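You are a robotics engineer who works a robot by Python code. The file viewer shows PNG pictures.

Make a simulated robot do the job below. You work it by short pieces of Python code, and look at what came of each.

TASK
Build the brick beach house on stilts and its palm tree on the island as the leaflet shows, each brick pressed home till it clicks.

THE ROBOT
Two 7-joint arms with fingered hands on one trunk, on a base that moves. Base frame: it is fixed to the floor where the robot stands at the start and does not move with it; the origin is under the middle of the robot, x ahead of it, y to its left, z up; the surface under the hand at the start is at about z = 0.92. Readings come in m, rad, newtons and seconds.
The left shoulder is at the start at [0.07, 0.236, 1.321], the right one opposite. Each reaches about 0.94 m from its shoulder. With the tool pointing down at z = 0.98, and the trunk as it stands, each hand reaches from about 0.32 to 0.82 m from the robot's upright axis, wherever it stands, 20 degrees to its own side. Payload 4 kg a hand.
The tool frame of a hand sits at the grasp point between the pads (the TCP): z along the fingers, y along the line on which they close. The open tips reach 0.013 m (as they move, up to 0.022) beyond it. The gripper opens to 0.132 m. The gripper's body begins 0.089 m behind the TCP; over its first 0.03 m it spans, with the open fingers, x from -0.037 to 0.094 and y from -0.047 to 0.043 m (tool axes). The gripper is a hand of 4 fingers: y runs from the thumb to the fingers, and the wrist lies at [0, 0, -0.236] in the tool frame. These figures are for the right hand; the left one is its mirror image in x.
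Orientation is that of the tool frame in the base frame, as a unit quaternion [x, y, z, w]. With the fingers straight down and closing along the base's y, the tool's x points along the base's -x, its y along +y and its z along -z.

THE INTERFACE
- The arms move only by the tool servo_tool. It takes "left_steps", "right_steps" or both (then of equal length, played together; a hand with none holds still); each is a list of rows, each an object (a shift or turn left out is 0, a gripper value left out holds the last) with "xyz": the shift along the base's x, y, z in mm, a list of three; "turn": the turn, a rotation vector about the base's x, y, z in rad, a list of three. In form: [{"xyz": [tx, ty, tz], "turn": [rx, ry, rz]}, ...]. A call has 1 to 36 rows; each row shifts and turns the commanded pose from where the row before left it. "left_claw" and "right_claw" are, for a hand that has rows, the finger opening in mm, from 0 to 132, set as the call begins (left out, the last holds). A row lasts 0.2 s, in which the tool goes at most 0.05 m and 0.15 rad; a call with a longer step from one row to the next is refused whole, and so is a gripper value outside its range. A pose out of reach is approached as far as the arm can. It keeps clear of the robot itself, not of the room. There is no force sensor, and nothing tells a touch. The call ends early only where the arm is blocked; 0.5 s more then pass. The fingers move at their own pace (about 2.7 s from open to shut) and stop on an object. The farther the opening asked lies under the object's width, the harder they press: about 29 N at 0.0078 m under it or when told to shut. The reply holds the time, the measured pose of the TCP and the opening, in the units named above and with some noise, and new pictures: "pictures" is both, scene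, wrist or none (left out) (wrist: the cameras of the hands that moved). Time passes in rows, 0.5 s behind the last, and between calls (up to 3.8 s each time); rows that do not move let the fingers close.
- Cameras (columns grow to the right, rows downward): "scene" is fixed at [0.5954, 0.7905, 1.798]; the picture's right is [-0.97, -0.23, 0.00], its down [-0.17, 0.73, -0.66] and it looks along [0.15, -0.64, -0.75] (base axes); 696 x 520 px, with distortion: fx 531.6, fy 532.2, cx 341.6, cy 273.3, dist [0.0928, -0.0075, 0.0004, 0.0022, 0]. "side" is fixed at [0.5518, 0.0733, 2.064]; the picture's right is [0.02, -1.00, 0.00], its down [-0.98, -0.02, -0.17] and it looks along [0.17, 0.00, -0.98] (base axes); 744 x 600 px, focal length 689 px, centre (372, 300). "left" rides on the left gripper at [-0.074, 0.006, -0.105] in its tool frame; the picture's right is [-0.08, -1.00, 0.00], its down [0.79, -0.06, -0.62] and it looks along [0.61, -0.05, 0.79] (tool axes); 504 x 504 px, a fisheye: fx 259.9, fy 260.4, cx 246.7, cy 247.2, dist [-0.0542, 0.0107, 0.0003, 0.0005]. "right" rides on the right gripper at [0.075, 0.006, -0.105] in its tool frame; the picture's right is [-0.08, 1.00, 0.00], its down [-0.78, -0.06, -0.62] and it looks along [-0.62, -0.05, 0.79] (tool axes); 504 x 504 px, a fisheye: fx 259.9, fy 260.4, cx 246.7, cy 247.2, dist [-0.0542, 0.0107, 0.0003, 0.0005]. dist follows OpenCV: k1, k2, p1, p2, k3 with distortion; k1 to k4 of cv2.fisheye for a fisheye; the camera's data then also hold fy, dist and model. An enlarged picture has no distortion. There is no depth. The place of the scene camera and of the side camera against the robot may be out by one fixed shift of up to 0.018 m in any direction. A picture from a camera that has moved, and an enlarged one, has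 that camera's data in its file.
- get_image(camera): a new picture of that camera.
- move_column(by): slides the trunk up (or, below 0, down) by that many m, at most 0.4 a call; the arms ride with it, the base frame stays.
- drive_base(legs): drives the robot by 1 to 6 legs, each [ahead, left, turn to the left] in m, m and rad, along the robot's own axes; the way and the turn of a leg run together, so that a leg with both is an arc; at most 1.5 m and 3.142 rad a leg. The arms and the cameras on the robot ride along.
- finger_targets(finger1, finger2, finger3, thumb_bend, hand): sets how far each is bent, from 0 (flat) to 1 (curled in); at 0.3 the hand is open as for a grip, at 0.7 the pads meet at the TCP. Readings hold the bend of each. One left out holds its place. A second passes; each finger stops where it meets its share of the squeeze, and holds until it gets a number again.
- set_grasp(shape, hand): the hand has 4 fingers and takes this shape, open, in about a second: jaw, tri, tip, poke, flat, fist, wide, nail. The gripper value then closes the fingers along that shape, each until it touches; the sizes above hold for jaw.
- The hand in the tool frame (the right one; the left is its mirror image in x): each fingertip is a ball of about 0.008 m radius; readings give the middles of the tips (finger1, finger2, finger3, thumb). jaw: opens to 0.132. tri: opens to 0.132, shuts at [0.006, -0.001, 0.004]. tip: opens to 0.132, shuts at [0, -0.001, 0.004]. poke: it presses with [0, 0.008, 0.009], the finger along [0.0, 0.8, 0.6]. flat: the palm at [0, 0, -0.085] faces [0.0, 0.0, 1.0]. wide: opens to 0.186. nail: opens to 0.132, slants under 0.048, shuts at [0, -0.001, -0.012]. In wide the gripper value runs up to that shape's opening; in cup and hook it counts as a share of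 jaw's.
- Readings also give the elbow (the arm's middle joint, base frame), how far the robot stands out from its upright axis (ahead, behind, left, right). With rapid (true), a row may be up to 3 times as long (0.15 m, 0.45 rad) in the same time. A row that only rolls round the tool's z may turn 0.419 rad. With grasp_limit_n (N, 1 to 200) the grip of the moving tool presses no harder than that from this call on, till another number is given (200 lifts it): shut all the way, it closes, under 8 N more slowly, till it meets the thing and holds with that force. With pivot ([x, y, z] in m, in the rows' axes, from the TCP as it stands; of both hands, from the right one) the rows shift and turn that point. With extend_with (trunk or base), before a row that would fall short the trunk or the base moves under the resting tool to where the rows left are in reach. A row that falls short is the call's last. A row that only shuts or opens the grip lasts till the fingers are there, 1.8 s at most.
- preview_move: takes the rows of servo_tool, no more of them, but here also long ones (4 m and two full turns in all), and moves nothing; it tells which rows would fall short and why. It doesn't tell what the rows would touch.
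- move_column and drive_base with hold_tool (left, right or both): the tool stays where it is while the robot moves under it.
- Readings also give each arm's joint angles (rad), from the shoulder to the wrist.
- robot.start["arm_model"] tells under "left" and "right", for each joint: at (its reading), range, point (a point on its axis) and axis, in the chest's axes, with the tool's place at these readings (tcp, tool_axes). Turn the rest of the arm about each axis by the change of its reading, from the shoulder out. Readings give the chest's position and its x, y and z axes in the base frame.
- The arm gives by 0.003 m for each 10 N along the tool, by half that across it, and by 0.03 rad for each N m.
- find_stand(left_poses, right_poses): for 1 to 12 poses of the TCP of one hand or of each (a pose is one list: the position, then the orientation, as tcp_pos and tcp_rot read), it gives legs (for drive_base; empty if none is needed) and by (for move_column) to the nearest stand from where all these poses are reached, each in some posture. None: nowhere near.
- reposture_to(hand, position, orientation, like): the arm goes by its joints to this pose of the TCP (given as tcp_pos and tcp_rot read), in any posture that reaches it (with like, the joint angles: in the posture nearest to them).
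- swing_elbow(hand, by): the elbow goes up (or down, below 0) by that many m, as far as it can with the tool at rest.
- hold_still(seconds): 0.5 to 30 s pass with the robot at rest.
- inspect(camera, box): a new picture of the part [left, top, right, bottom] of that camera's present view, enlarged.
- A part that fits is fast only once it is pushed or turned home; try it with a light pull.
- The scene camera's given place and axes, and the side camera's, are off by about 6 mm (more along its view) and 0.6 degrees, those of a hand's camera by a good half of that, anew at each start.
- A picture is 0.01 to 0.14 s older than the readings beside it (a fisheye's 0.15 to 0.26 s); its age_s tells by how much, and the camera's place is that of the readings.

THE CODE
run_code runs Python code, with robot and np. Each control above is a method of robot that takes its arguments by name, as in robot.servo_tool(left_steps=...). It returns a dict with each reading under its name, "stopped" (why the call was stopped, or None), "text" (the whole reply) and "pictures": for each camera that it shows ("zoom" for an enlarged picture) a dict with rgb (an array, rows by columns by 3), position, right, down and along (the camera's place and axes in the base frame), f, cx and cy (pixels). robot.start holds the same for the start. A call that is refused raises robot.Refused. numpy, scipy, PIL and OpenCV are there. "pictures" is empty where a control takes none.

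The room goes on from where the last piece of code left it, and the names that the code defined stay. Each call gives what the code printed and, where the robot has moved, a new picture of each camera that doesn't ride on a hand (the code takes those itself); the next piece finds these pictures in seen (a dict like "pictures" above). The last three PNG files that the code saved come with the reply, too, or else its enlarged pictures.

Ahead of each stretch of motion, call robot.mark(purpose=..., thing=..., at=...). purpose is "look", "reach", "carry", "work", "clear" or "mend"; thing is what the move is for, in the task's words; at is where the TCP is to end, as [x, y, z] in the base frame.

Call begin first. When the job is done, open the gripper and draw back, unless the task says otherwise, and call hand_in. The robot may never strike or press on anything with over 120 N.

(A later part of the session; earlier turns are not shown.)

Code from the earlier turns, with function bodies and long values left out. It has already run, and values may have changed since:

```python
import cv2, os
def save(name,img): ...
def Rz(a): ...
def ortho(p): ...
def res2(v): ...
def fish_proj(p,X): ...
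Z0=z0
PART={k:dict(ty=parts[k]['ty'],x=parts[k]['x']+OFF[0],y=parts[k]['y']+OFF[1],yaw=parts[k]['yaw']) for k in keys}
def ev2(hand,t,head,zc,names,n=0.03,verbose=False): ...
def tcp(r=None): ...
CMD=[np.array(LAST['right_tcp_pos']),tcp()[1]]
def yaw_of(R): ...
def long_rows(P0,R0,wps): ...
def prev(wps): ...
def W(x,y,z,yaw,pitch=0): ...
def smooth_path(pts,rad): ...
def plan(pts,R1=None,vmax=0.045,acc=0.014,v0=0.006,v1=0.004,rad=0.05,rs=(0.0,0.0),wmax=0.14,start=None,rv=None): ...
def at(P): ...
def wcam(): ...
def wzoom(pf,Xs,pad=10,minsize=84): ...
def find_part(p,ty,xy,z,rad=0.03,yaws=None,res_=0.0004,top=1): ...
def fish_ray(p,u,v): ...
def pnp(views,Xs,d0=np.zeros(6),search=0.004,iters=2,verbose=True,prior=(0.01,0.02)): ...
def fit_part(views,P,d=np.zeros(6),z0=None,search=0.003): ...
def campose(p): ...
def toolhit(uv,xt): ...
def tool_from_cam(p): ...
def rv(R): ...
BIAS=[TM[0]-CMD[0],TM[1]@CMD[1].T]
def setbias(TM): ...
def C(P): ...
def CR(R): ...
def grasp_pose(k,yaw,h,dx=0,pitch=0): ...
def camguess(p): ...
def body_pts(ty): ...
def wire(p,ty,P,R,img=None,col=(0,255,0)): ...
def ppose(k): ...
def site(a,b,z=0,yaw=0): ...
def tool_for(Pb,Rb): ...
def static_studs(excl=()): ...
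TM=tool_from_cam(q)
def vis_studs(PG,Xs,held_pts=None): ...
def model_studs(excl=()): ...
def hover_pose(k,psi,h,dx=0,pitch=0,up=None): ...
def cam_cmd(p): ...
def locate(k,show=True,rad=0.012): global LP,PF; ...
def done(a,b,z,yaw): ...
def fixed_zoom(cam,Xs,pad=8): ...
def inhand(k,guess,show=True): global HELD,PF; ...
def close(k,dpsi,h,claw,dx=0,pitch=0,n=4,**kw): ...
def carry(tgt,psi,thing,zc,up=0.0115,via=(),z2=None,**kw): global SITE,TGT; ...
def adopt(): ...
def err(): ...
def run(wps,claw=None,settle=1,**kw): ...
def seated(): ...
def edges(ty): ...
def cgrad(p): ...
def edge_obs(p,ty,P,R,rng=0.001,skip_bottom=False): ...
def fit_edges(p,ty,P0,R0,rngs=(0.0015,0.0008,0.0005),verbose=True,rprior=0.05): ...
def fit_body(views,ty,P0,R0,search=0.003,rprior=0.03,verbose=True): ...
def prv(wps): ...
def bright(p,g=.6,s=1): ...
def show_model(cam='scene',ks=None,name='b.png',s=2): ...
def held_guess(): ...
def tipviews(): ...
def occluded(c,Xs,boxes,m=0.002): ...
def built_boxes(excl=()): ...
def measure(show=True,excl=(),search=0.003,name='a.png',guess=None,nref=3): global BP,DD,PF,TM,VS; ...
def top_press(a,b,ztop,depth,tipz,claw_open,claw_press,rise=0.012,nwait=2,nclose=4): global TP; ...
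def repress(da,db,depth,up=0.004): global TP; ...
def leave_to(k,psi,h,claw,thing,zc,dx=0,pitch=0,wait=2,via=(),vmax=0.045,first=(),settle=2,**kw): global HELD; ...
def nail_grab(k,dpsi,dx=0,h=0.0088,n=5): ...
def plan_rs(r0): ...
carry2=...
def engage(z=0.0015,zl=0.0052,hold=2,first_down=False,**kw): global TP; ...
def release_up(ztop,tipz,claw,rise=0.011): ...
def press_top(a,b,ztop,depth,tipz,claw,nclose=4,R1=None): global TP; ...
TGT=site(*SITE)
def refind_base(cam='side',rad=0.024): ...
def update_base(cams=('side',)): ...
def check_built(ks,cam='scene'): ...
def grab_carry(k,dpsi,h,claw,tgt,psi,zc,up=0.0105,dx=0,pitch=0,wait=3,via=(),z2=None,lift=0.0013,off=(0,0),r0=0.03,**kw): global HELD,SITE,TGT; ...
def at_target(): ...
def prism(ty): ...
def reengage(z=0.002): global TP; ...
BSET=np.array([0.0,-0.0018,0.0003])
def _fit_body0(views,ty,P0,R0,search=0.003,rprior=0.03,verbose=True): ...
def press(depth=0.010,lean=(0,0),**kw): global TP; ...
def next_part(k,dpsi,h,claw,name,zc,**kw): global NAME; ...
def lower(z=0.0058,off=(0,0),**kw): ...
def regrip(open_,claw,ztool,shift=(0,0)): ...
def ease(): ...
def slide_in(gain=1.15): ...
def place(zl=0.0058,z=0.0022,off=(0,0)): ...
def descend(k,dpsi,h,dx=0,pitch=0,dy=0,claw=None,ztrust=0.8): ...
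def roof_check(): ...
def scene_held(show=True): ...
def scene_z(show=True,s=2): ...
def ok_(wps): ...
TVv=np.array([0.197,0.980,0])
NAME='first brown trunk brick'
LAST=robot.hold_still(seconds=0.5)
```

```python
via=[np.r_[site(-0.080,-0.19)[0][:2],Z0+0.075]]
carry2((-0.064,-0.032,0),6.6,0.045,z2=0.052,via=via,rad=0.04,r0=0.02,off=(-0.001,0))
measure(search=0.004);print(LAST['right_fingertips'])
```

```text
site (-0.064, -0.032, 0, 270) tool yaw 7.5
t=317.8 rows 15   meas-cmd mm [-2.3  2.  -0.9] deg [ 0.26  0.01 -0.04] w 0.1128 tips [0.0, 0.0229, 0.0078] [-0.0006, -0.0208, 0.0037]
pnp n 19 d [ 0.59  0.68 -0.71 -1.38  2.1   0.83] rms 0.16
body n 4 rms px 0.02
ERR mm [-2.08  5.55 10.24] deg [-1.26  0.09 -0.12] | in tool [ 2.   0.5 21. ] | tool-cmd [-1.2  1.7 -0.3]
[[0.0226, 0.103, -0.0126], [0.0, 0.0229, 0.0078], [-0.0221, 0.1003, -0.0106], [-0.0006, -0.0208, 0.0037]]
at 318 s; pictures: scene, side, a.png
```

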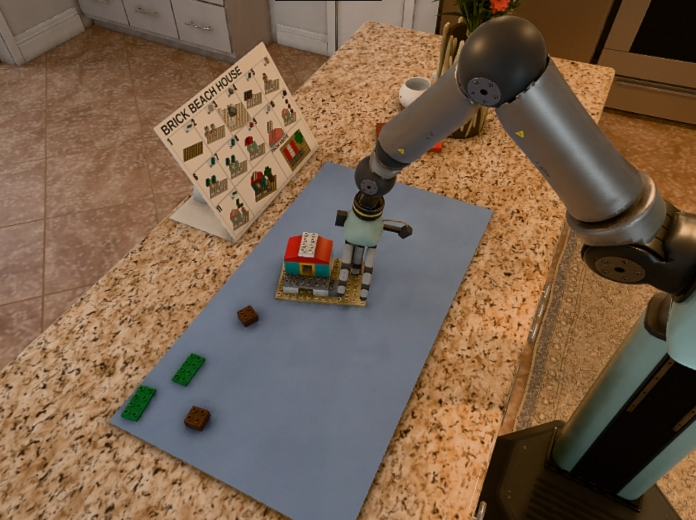

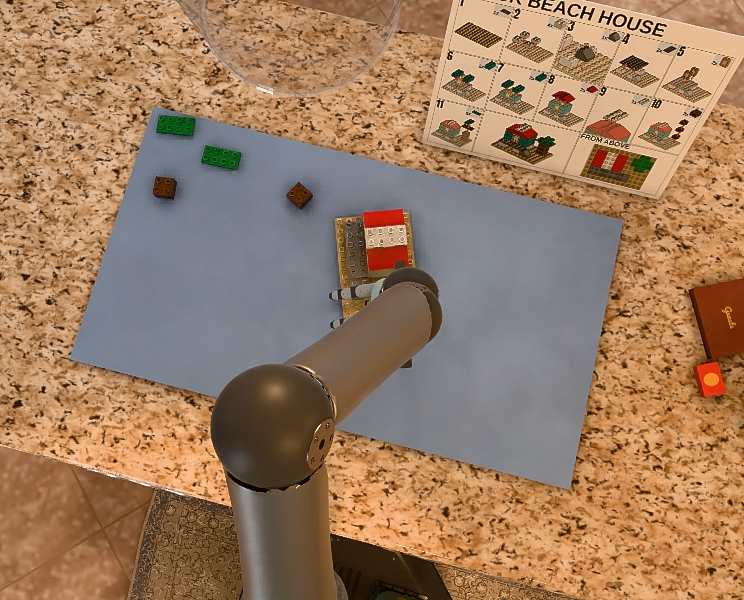

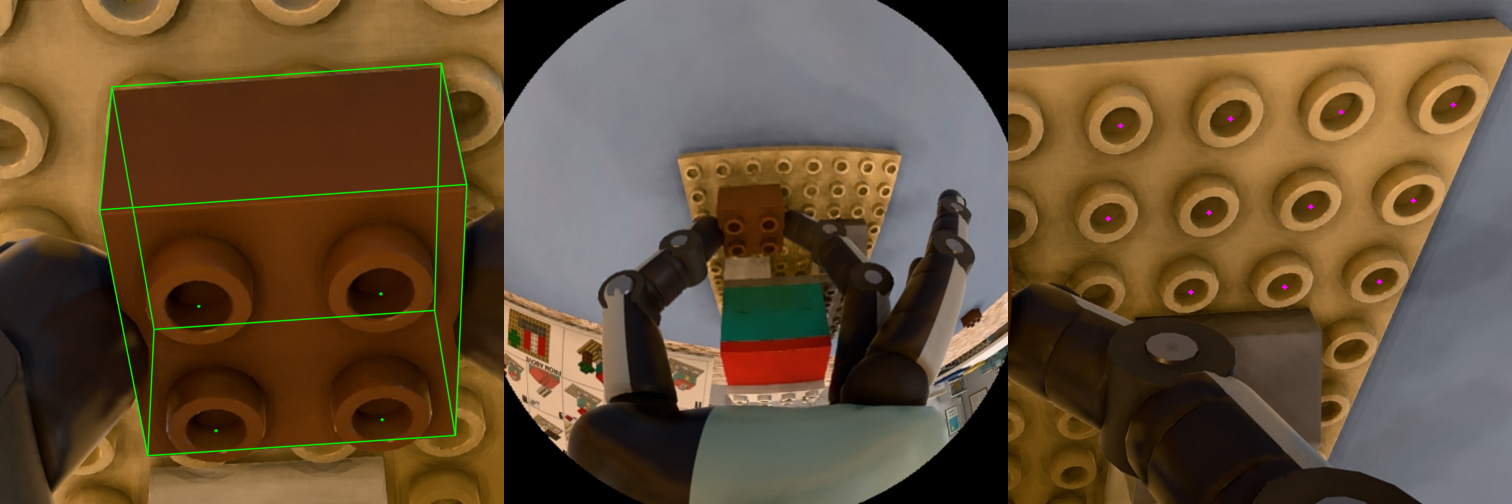

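```python
LSET=np.array([-0.0012,0.0012,-0.0004])
ok=place();print(ok)
if ok: press(0.011)
```

```text
t=318.7 rows 4   meas-cmd mm [-1.3  0.8  0.1] deg [ 0.04 -0.1  -0.2 ] w 0.1128 tips [0.0, 0.0229, 0.0078] [-0.0006, -0.0208, 0.0037]
pnp n 27 d [ 4.07 -1.07 -1.09 -1.49 -0.81  2.05] rms 0.3
body n 4 rms px 0.07
ERR mm [ 0.24 -0.38  5.32] deg [-0.18 -0.2  -0.1 ] | in tool [ 2.   0.5 21.1] | tool-cmd [-1.1  1.1 -0.8]
t=319.8 rows 5   meas-cmd mm [-0.9  2.   0.6] deg [0.07 0.03 0.06] w 0.1127 tips [0.0, 0.0229, 0.0078] [-0.0006, -0.0208, 0.0037]
pnp n 23 d [ 1.24  1.19 -1.25  0.24 -0.25  0.16] rms 0.29
body n 4 rms px 0.05
ERR mm [-0.03  0.07  3.45] deg [-0.11 -0.24  0.16] | in tool [ 1.8  0.5 20.9] | tool-cmd [-1.2  1.2  0.2]
True
t=321.5 rows 6   meas-cmd mm [-0.1  6.1  6.6] deg [ 0.12 -0.55  0.34] w 0.1181 tips [-0.0007, 0.0188, 0.0052] [0.0006, -0.0274, 0.0025]
pnp n 17 d [ 2.3   0.27 -1.29  2.6   1.25 -1.92] rms 0.15
at 321 s; pictures: scene, side, a.png
```

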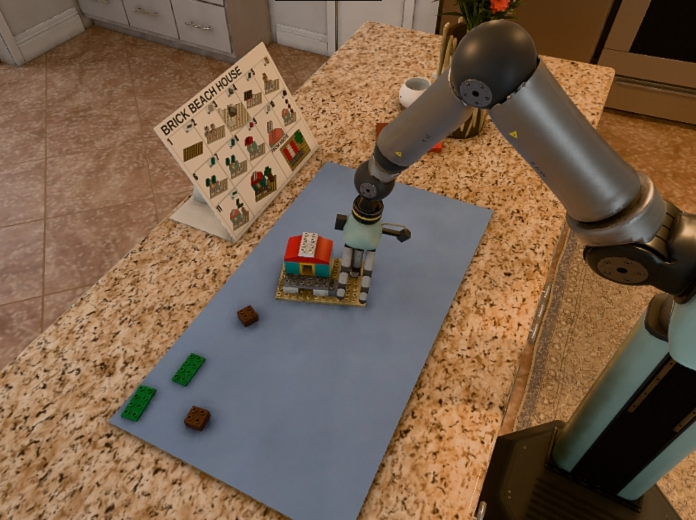

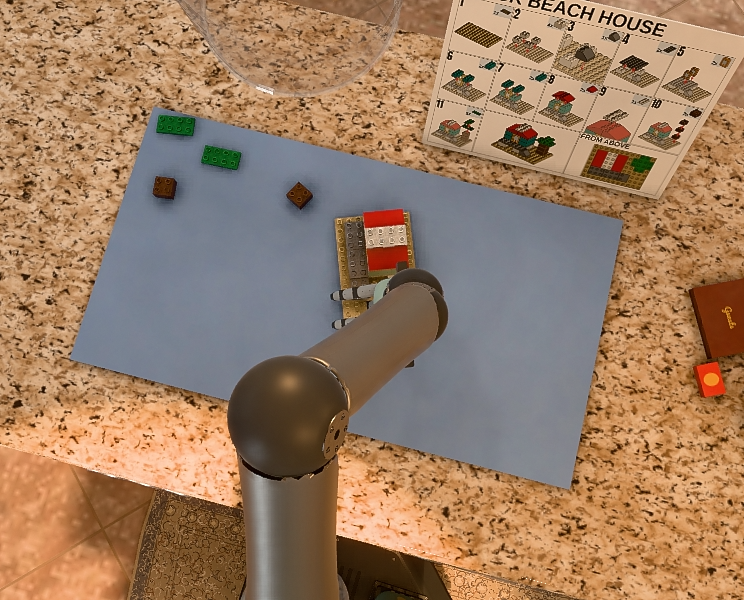

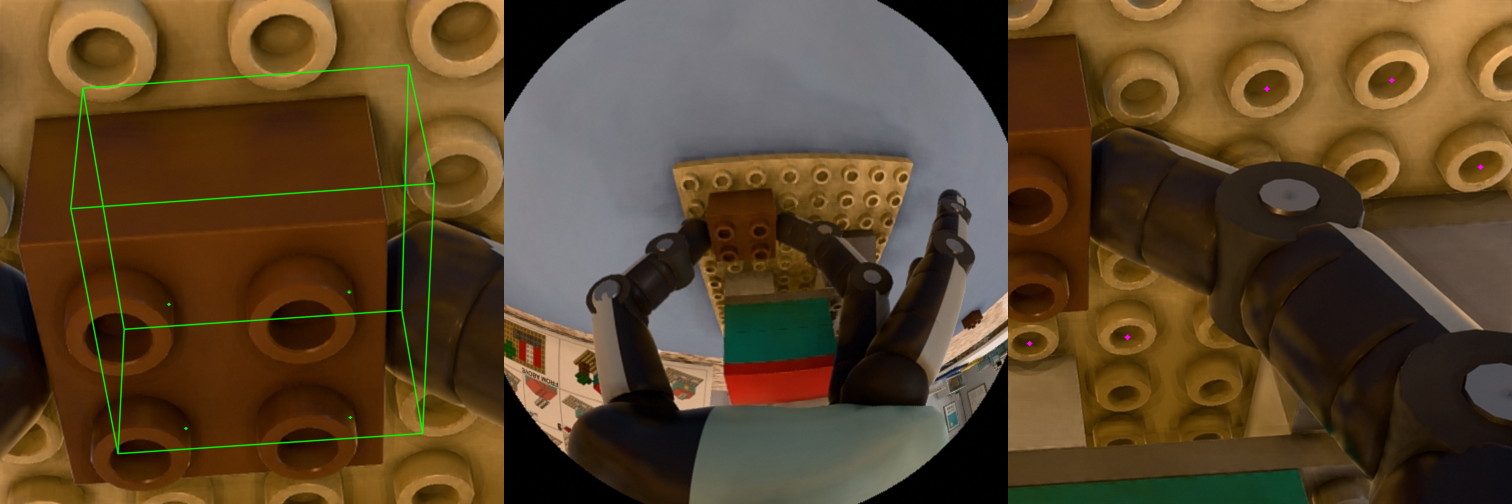

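```python
measure(guess=TGT,search=0.003);at_target()
```

```text
pnp n 20 d [ 2.3   0.23 -1.33  2.86  1.05 -1.9 ] rms 0.23
body n 4 rms px 0.06
ERR mm [-0.07 -0.05 -0.04] deg [-0.07 -0.13  0.08] | in tool [ 1.5 -3.9 17.1] | tool-cmd [-1.8  5.5  7.5]
studs vs seated (mm, in plane): [[-0.02, -0.03], [-0.04, 0.0], [0.01, 0.03], [0.0, 0.03]]
at 321 s; pictures: a.png
```

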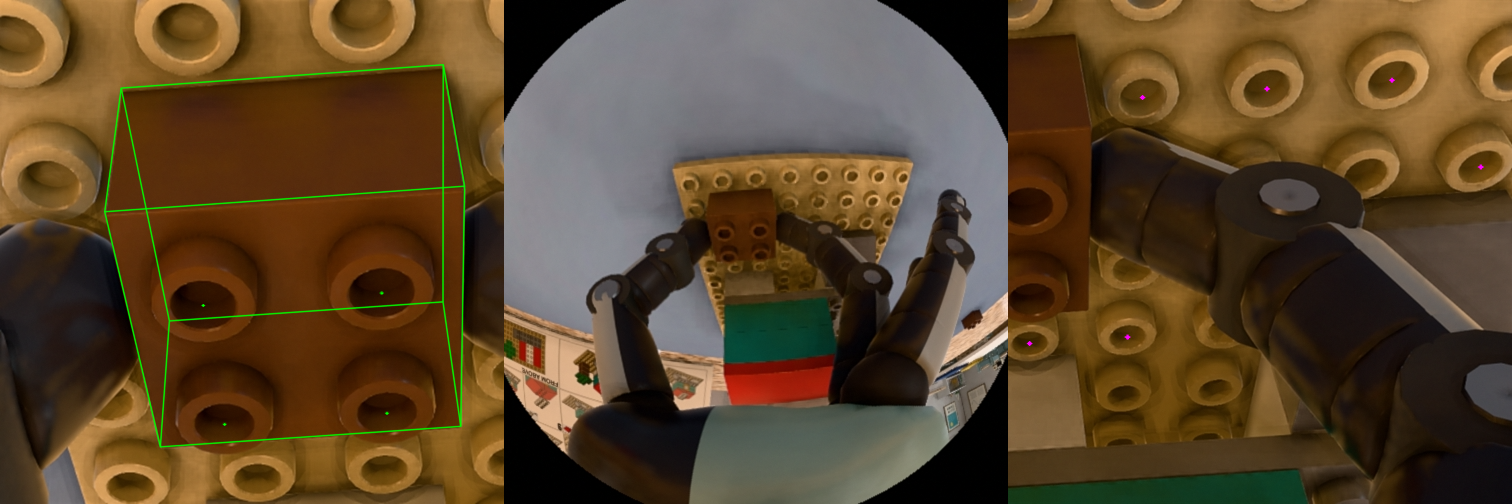

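```python
P=TM[0]-np.array([-0.0012,0.0012,-0.0003])+[0,0,0.0005]
robot.mark(purpose='clear',thing=NAME,at=at(P))
run([((CMD[0]+P)/2,CMD[1]),(P,CMD[1])],settle=0);done(*SITE)
NAME='second brown trunk brick';BIAS[0]=BSET.copy();BIAS[1]=np.eye(3)
leave_to('B2',PART['B2']['yaw']+np.pi,0.0165,46,NAME,0.14,wait=2,z2=Z0+0.135,r0=0.09,rad=0.035)
print(LAST['right_shape'],LAST['right_fingertips'])
locate('B2');update_base(('side','scene'));qs=check_built(['B3'])
```

```text
t=322.4 rows 2   meas-cmd mm [-1.   0.3  3.6] deg [-0.34 -0.35  0.08] w 0.1185 tips [-0.0002, 0.0177, 0.0052] [-0.0004, -0.0274, 0.0058]
t=326.3 rows 18   meas-cmd mm [-1.7  1.8 -0. ] deg [-0.05  0.1   0.15] w 0.0461 tips [-0.0007, 0.031, 0.0055] [0.0001, -0.0331, 0.0034]
tip [[0.0229, 0.102, -0.0125], [-0.0007, 0.031, 0.0055], [-0.0224, 0.1019, -0.0117], [0.0001, -0.0331, 0.0034]]
body n 4 rms px 0.01
B2 score 0.3 seen-map mm [ 0.6 -1.5  1.3] yaw -0.13
base n 130 moved mm [-0.07 -0.12] deg 0.04 rms 0.17
B3 n 4 dz min/max 0.04 0.19 mean [-0.04 -0.06  0.1 ]
at 326 s; pictures: scene, side, a.png
```

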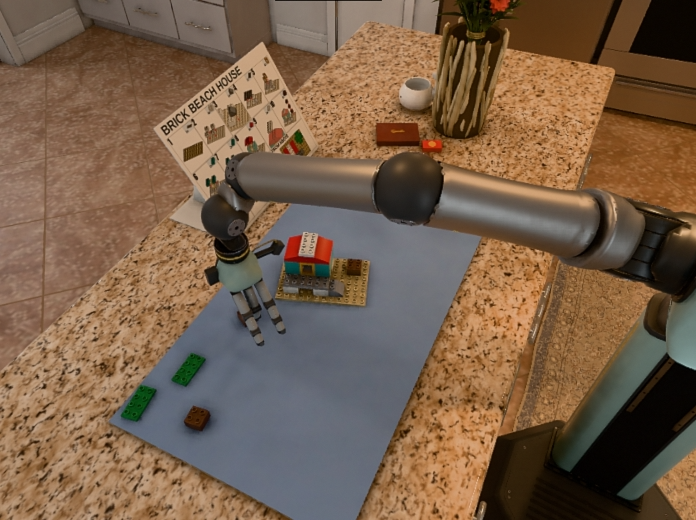

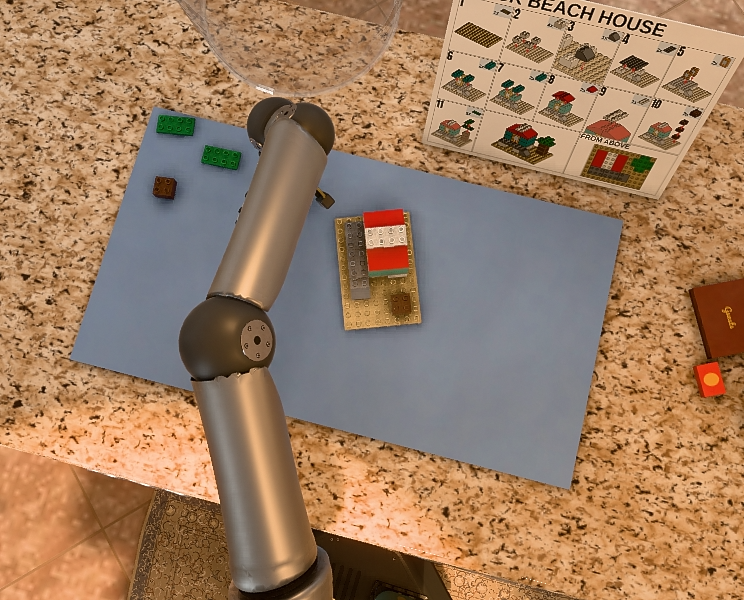

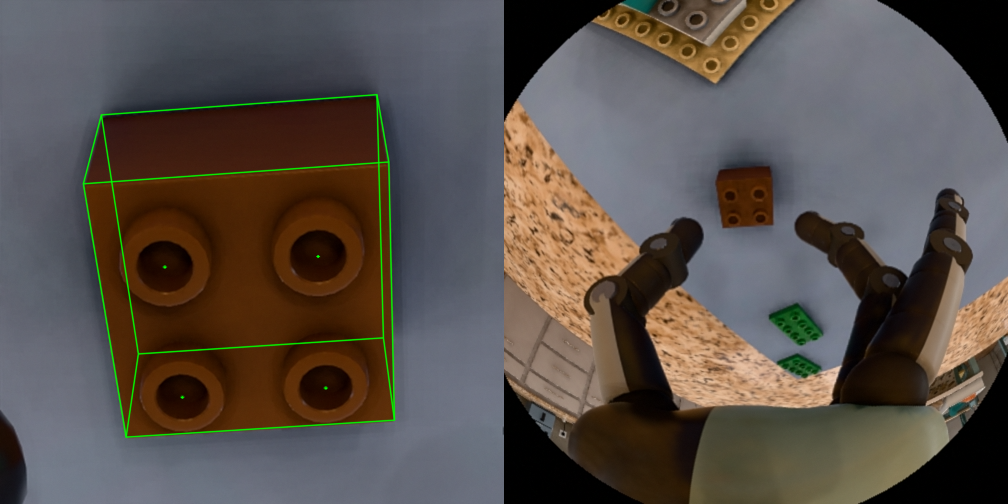

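```python
ok=descend('B2',np.pi,0.0165);print(ok)
if ok:
    grab_carry('B2',np.pi,0.0165,20,(-0.064,-0.032,0.0192),6.6,0.14,z2=0.14,rad=0.035,r0=0.03,r1=0.07)
    measure(search=0.004)
```

```text
t=327.4 rows 5   meas-cmd mm [-0.8  0.1 -1. ] deg [ 0.28  0.31 -0.04] w 0.0461 tips [-0.0007, 0.031, 0.0055] [0.0001, -0.0331, 0.0034]
body n 4 rms px 0.01
B2 score 0.3 seen-map mm [ 0.3 -0.6  0.3] yaw 0.03
left to go [ 0.3 -0.6  0.2]
True
site (-0.064, -0.032, 0.0192, 180) tool yaw 6.6
t=332.5 rows 19   meas-cmd mm [-1.9  1.2 -1.4] deg [ 0.1  -0.05  0.01] w 0.0291 tips [-0.0005, 0.0203, 0.0032] [-0.0001, -0.0229, 0.0015]
pnp n 31 d [ 1.97  3.07 -2.05  0.54  2.75  1.87] rms 0.29
body n 4 rms px 0.03
ERR mm [-1.17  4.49  9.52] deg [ 0.07 -0.11  0.32] | in tool [-0.9 -0.5 19.5] | tool-cmd [-2.1  1.9 -1.3]
at 333 s; pictures: scene, side, a.png
```

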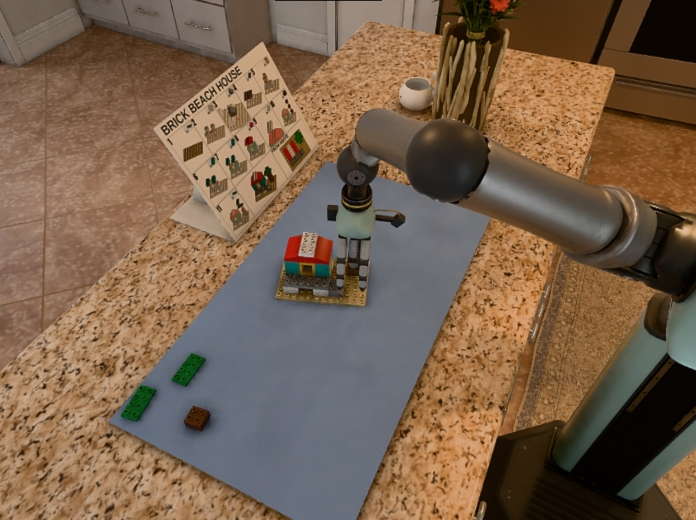

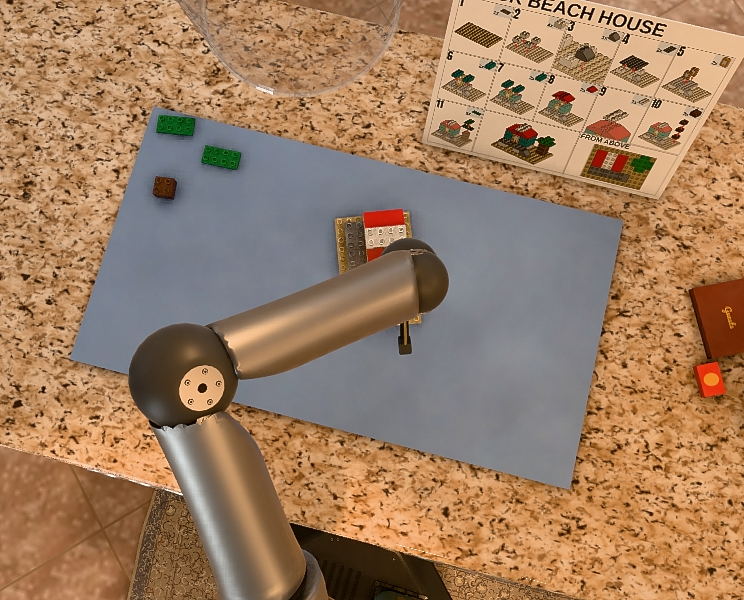

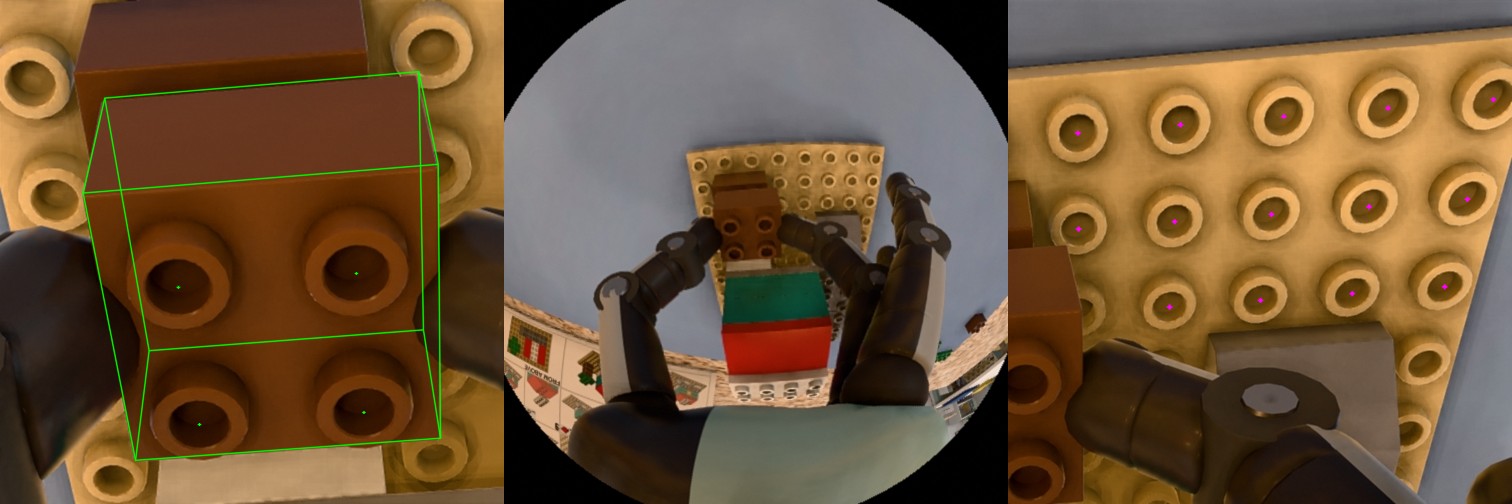

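```python
LSET=np.array([-0.0015,0.0015,-0.0007])
ok=place();print(ok)
if ok: press(0.011)
```

```text
t=333.5 rows 4   meas-cmd mm [-2.1  1.6  0.3] deg [ 0.18 -0.04 -0.13] w 0.0291 tips [-0.0005, 0.0203, 0.0032] [-0.0001, -0.0229, 0.0015]
pnp n 21 d [ 2.6  -0.07 -1.95 -1.54 -0.74  1.55] rms 0.25
body n 4 rms px 0.04
ERR mm [ 0.16 -0.28  6.72] deg [-0.08 -0.19 -0.25] | in tool [-1.  -0.6 19.8] | tool-cmd [-1.8  1.5  0.1]
t=334.6 rows 5   meas-cmd mm [-2.4  1.4  0.6] deg [ 0.24 -0.22  0.19] w 0.0294 tips [-0.0001, 0.0211, 0.004] [-0.0001, -0.0229, 0.0015]
pnp n 26 d [ 2.19  0.53 -2.08  0.83  1.94 -0.01] rms 0.25
body n 4 rms px 0.04
ERR mm [0.2  0.09 3.01] deg [0.14 0.14 0.25] | in tool [-0.9 -0.5 19.7] | tool-cmd [-1.6  1.5  0.7]
True
t=335.8 rows 5   meas-cmd mm [-0.   0.9  8.9] deg [ 0.04 -0.43  0.22] w 0.0301 tips [-0.0001, 0.0212, 0.0031] [-0.0004, -0.0214, 0.0015]
pnp n 24 d [ 1.31  1.27 -1.81  0.49  1.04 -0.93] rms 0.26
body n 4 rms px 0.07
ERR mm [ 0.12  0.1  -0.54] deg [ 0.63 -0.1   0.07] | in tool [-1.   0.  17.9] | tool-cmd [-1.6  1.3  9. ]
at 336 s; pictures: scene, side, a.png
```

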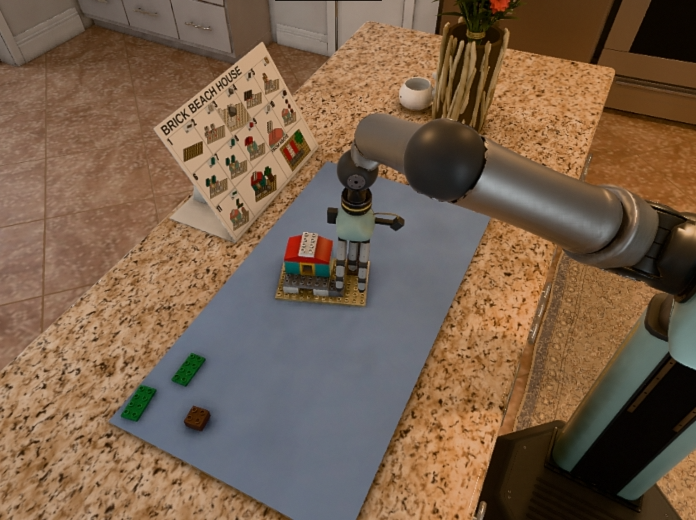

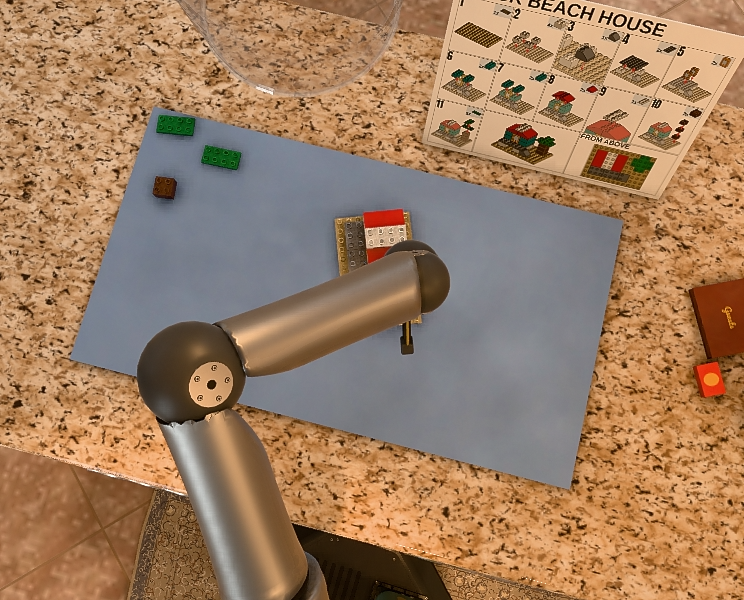

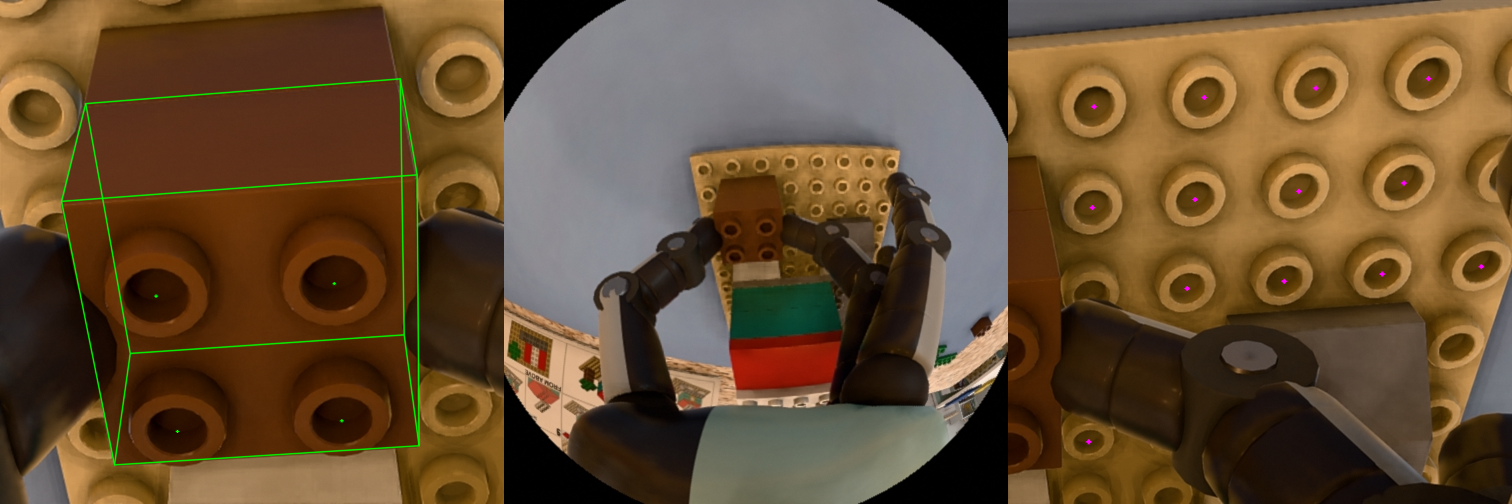

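```python
r_=robot.get_image(camera='left');pl=r_['pictures']['left']
print(LAST['right_elbow'],LAST['left_elbow'],LAST['stands out'],pl['position'],pl['along'],pl['down'])
im=bright(pl,.7,1)['rgb'].copy() if False else pl['rgb'].copy()
for d in [0,0.35]:
    c=np.array([0.0535,0.1364,0])+TVv*d
    pts=np.array([c+[0.33*np.cos(t),0.33*np.sin(t),0] for t in np.linspace(0,6.28,40)])
    try:
        for u in fish_proj(ortho(dict(pl)),pts): cv2.circle(im,(int(u[0]),int(u[1])),2,(0,255,0) if d else (255,0,0),-1)
    except Exception as e: print(e)
save('c.png',cv2.resize(im,None,fx=2,fy=2))
```

```text
[0.5808, 0.2415, 1.4102] [-0.2928, 0.4959, 1.4674] [0.482, 0.288, 0.498, 0.74] [0.0138 0.6192 1.2692] [-0.1149 -0.6085 -0.7852] [-0.1467 -0.7714  0.6192]
at 336 s; pictures: c.png
```

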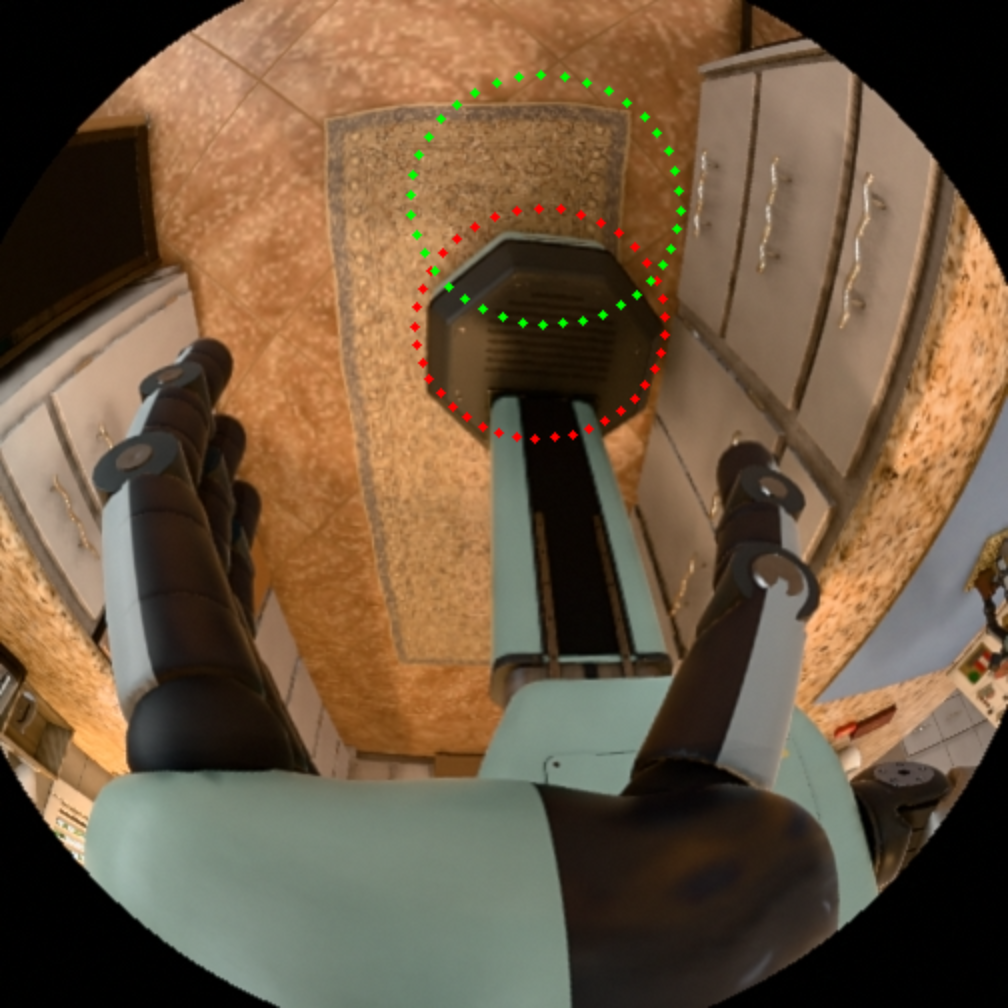

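```python
plo=ortho(dict(pl));NVv=np.array([0.980,-0.197,0])
for nm,(u,v),z in [('oven foot',(150,128),0.0),('oven foot',(150,128),0.1),('left cab',(185,270),0.1),('r cab end',(700,72),0.1),('r cab',(680,310),0.1),('r cab far',(640,500),0.1),('base corner',(667,325),0.15),('rug',(630,110),0)]:
    d=fish_ray(plo,u/2,v/2);d=np.ravel(d);X=plo['position']+d*(z-plo['position'][2])/d[2];print(nm,X.round(3),'n',round(X@NVv,3),'t',round(X@TVv,3))
```

```text
oven foot [-0.842  1.03   0.   ] n -1.028 t 0.844
oven foot [-0.774  0.998  0.1  ] n -0.955 t 0.826
left cab [-0.795  0.576  0.1  ] n -0.893 t 0.408
r cab end [0.511 0.791 0.1  ] n 0.345 t 0.876
r cab [0.395 0.188 0.1  ] n 0.35 t 0.262
r cab far [ 0.268 -0.389  0.1  ] n 0.34 t -0.329
base corner [0.344 0.172 0.15 ] n 0.303 t 0.236
rug [0.355 0.698 0.   ] n 0.21 t 0.754
at 336 s; pictures: none, as the robot has not moved
```

```python
ease();done(*SITE)
P0=CMD[0].copy();P1=np.r_[P0[:2],Z0+0.135]
robot.mark(purpose='clear',thing=NAME,at=at(P1))
run([(P0,CMD[1])]*2+plan([P1],vmax=0.03,v0=0.006,v1=0.006),claw=46,settle=0)
NAME='third brown trunk brick';HELD=None
psi=PART['B1']['yaw']+np.pi/2;G,GR=grasp_pose('B1',psi,0.0165)
robot.mark(purpose='reach',thing=NAME,at=at(G))
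o0=np.array(LAST['robot x, y, heading']);t0=tcp()
LAST=robot.drive_base(legs=[[0.349,0.028,0.0]])
o1=np.array(LAST['robot x, y, heading']);print(LAST['stopped'],o0,o1,'n',o1[:2]@NVv[:2])
Rd=Rz(o1[2]-o0[2]);CMD[0]=np.r_[o1[:2],0]+Rd@(CMD[0]-np.r_[o0[:2],0]);CMD[1]=Rd@CMD[1]
print('meas-cmd',((tcp()[0]-CMD[0])*1000).round(1),rv(tcp()[1]@CMD[1].T).round(2),CMD[0])
update_base(('side','scene'));qs=check_built(['B3','B2'])
```

```text
t=336.7 rows 2   meas-cmd mm [-0.3  0.7 -0.5] deg [ 0.25 -0.07  0.1 ] w 0.0302 tips [-0.0002, 0.0208, 0.0039] [-0.0004, -0.0214, 0.0015]
t=339.6 rows 7   meas-cmd mm [-2.4  1.2  0.4] deg [ 0.13 -0.08  0.1 ] w 0.0466 tips [0.0004, 0.0315, 0.0047] [0.0005, -0.0328, 0.0028]
None [0.0536 0.1364 1.305 ] [0.115  0.4838 1.306 ] n 0.0173914
meas-cmd [ 1.9 -1.5  0.9] [0.24 0.04 0.05] [0.7954 0.3756 1.0639]
base n 87 moved mm [-0.05 -0.16] deg 0.04 rms 0.17
B3 not seen in both
B2 n 4 dz min/max 0.04 0.12 mean [-0.   -0.14  0.07]
at 343 s; pictures: scene, side, 1283_zoom.png, 1284_zoom.png, 1285_zoom.png
```

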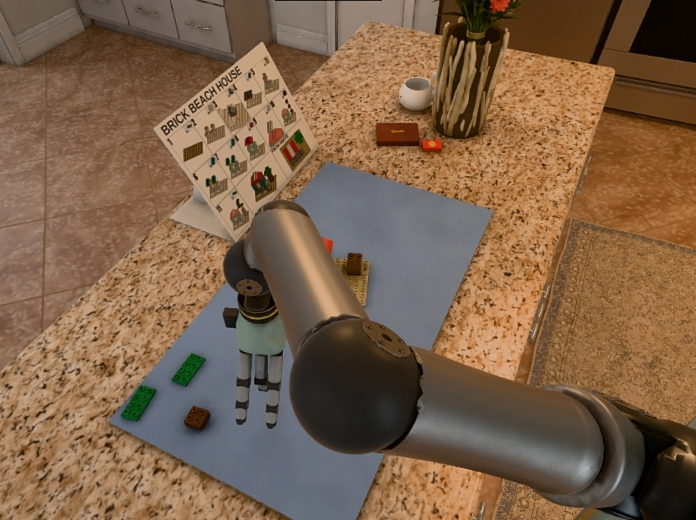

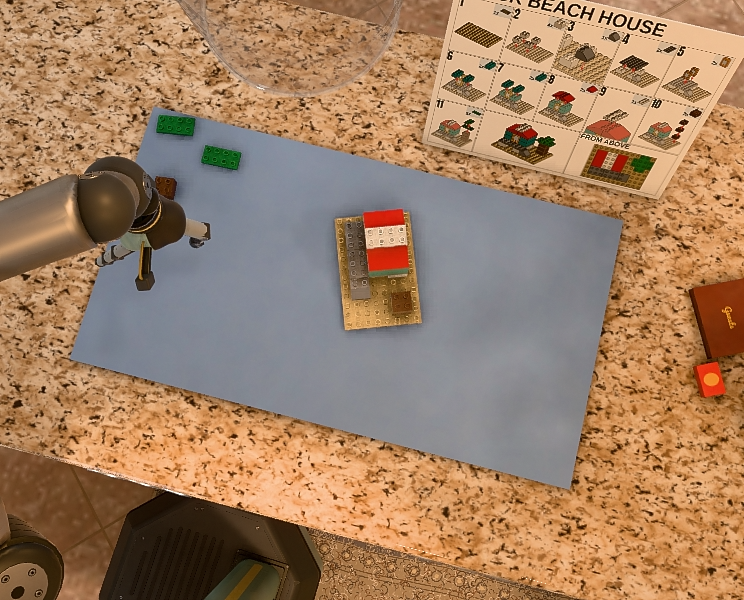

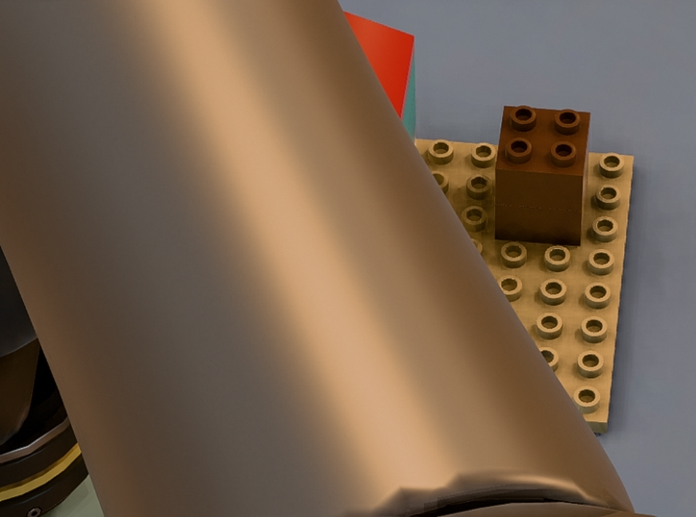

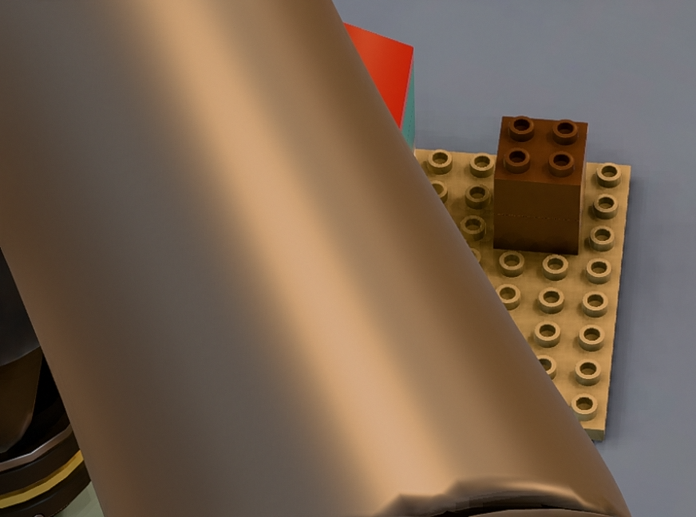

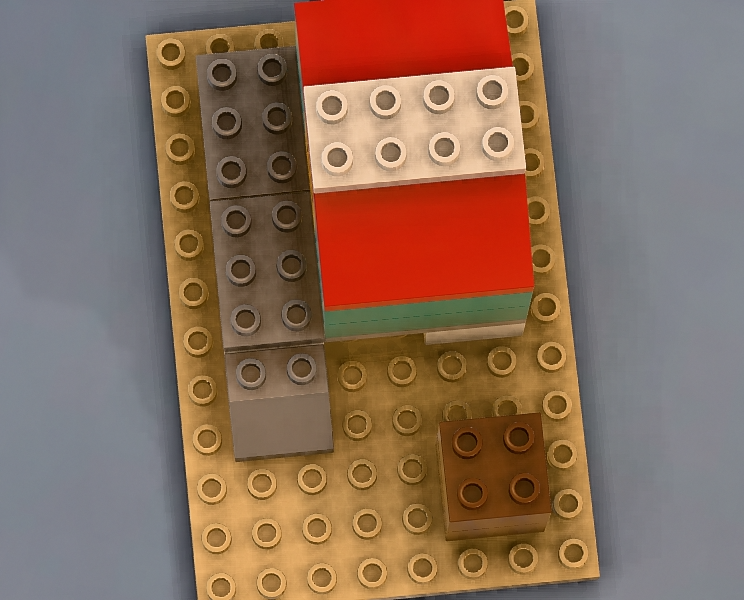

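```python
BIAS[0]=np.array([0.0,0.0,0.0]);BIAS[1]=np.eye(3)
Hv,HR=hover_pose('B1',psi,0.0165)
run(plan([np.r_[C(Hv)[:2],Z0+0.095],C(Hv)],CR(HR),rs=(0.0,0.03),rad=0.04,v1=0.003),settle=2)
locate('B1');print(BIAS[0])
```

```text
t=344.8 rows 10   meas-cmd mm [1.1 0.2 1.4] deg [-0.01 -0.11  0.08] w 0.0466 tips [0.0004, 0.0315, 0.0047] [0.0005, -0.0328, 0.0028]
body n 4 rms px 0.0
B1 score 0.3 seen-map mm [-2.2  2.   0.6] yaw 0.06
[ 0.0022 -0.002  -0.0006]
at 345 s; pictures: scene, side, a.png
```

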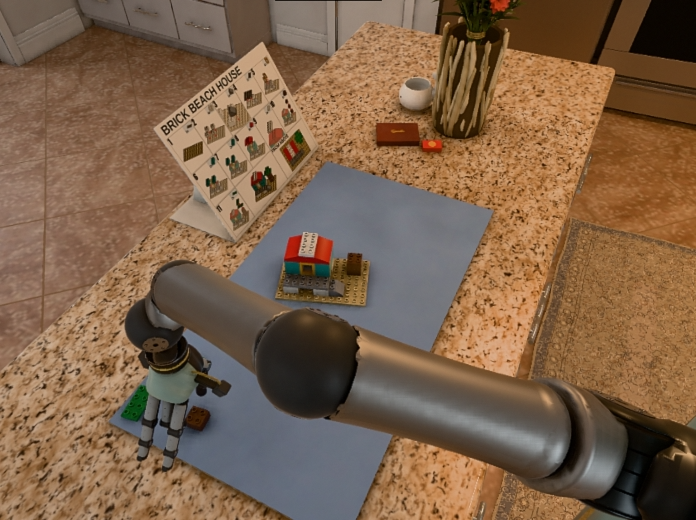

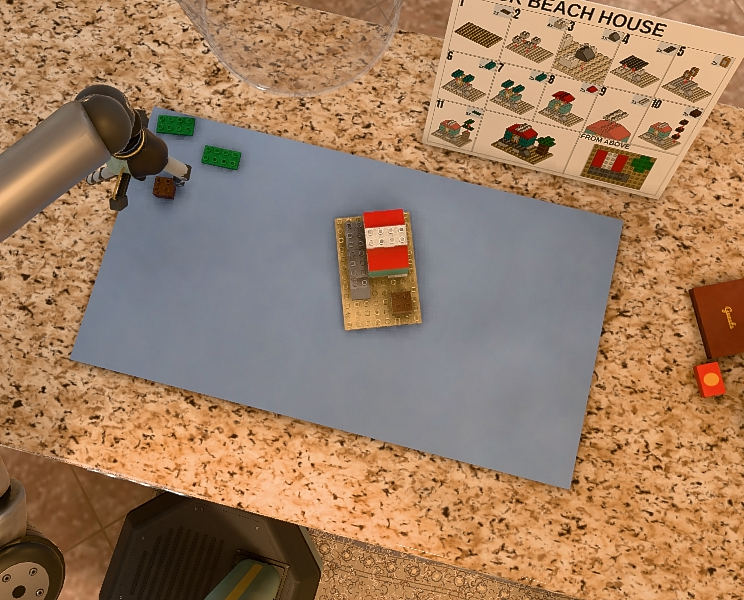

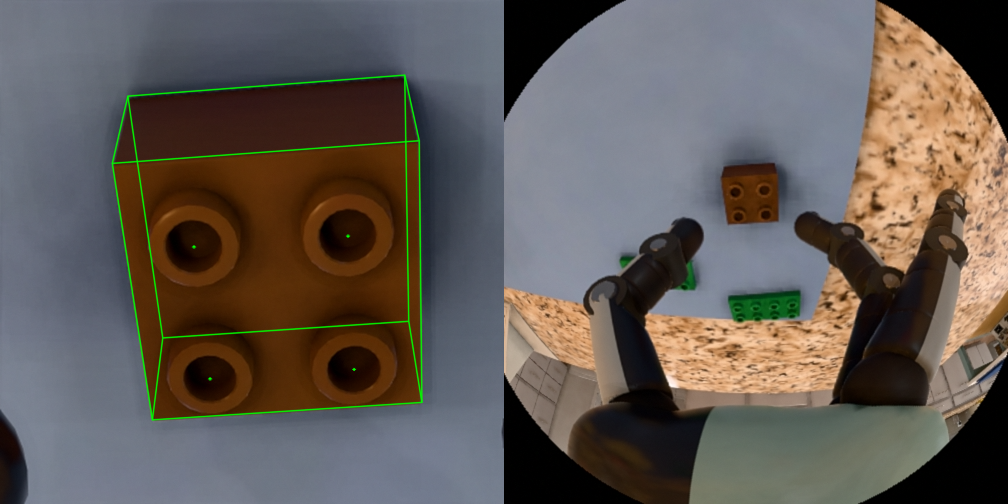

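```python
update_base(('side','scene'))
BSET=np.array([0.002,-0.0012,-0.0005])
ok=descend('B1',np.pi/2,0.0165);print(ok)
if ok:
    via=[np.r_[site(-0.066,0.13)[0][:2],Z0+0.11]]
    grab_carry('B1',np.pi/2,0.0165,20,(-0.064,-0.032,0.0384),6.6,0.07,z2=0.11,rad=0.05,via=via,r0=0.03,r1=0.07)
    measure(search=0.005)
```

```text
base n 129 moved mm [0.01 0.04] deg 0.01 rms 0.21
t=346.1 rows 6   meas-cmd mm [ 1.1 -1.2  0.4] deg [ 0.03 -0.05 -0.21] w 0.0466 tips [0.0004, 0.0315, 0.0047] [0.0005, -0.0328, 0.0028]
body n 4 rms px 0.04
B1 score 0.3 seen-map mm [-0.1  0.   0.2] yaw 0.01
left to go [-0.1  0.   0.2]
True
site (-0.064, -0.032, 0.0384, 270) tool yaw 7.1
t=351.5 rows 21   meas-cmd mm [ 0.1 -1.6 -0.1] deg [ 0.3  -0.02 -0.3 ] w 0.028 tips [-0.0002, 0.0201, 0.0038] [-0.0004, -0.0222, 0.002]
pnp n 28 d [ 2.03 -0.42 -2.65  0.77  3.33  0.95] rms 0.26
body n 4 rms px 0.18
ERR mm [-0.27  0.89  9.07] deg [2.96 0.34 0.36] | in tool [-1.7  1.  23.1] | tool-cmd [ 0.5 -1.7 -0.4]
at 352 s; pictures: scene, side, a.png
```

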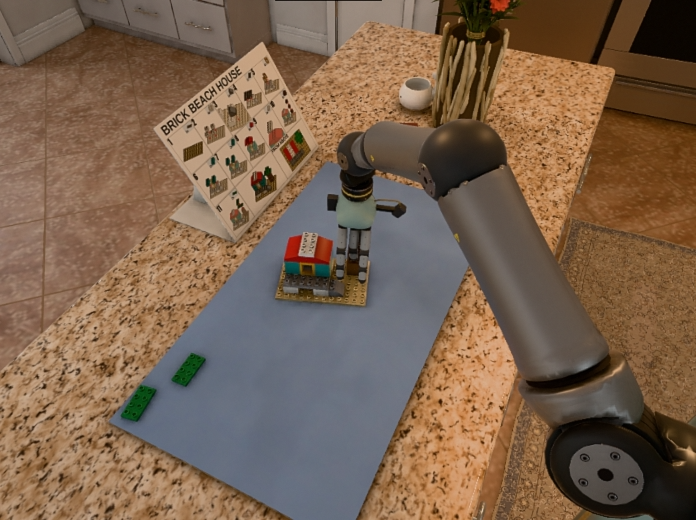

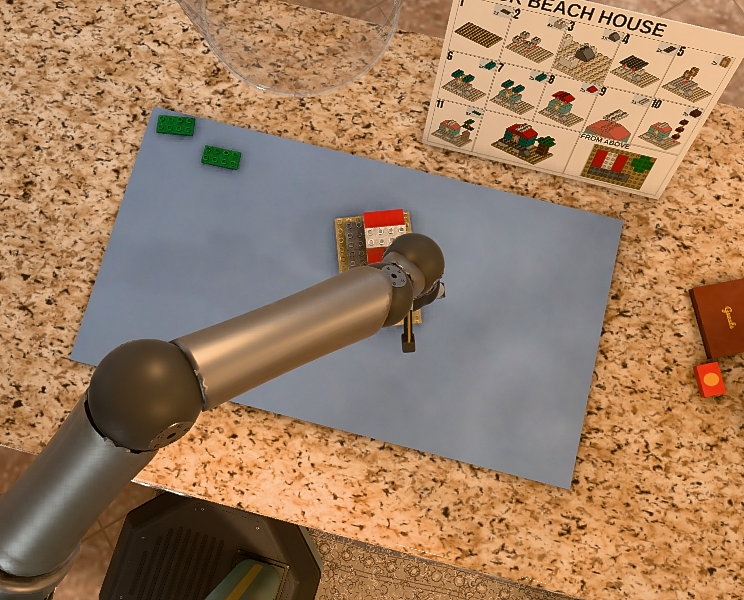

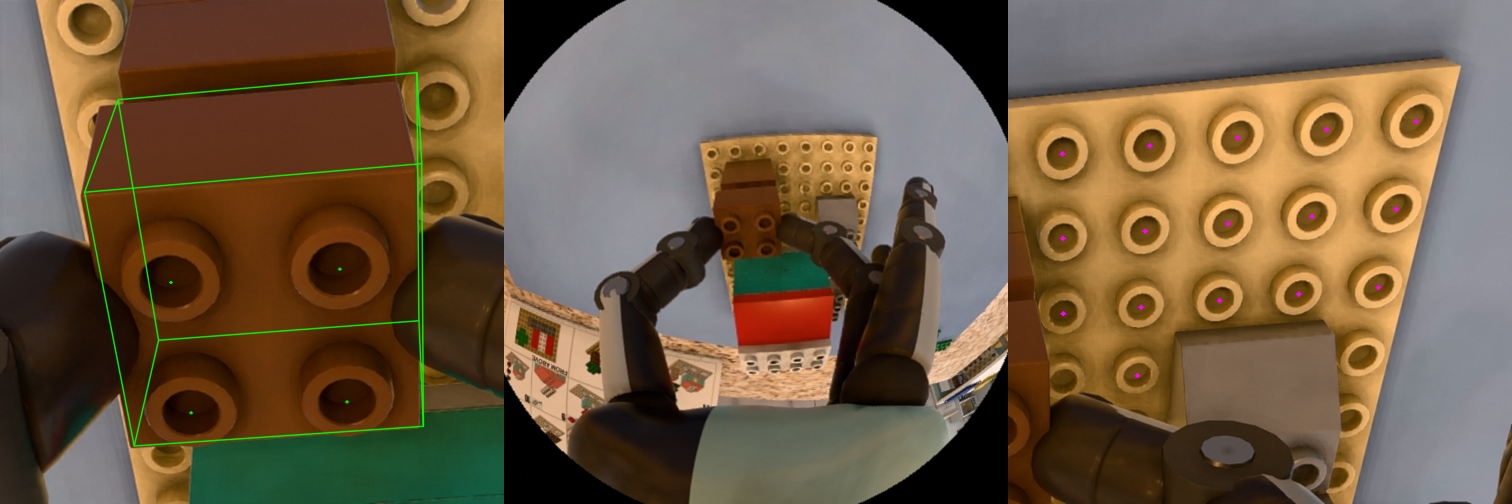

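```python
def fit_body(views,ty,P0,R0,search=0.003,rprior=0.03,verbose=True):
    o_=_fit_body0(views,ty,P0,R0,search,0.005 if ty=='b22' else rprior,verbose)
    if o_ is not None and ty in('s22','s34','win','b22'):
        o_=fit_edges(views[0],ty,*o_,verbose=(ty=='b22'))
    return o_
measure(search=0.004)
```

```text
pnp n 28 d [ 2.03 -0.42 -2.65  0.77  3.31  0.95] rms 0.26
body n 4 rms px 0.27
edges: studs 4 pts 106 inl 0.75 per edge {0: -0.0, 6: 0.5, 7: 1.2, 8: 1.0, 9: 0.4, 10: -0.5}
ERR mm [1.   0.18 7.93] deg [ 1.7  -0.65 -0.63] | in tool [-2.9  0.3 24.2] | tool-cmd [ 0.5 -1.7 -0.4]
at 352 s; pictures: a.png
```

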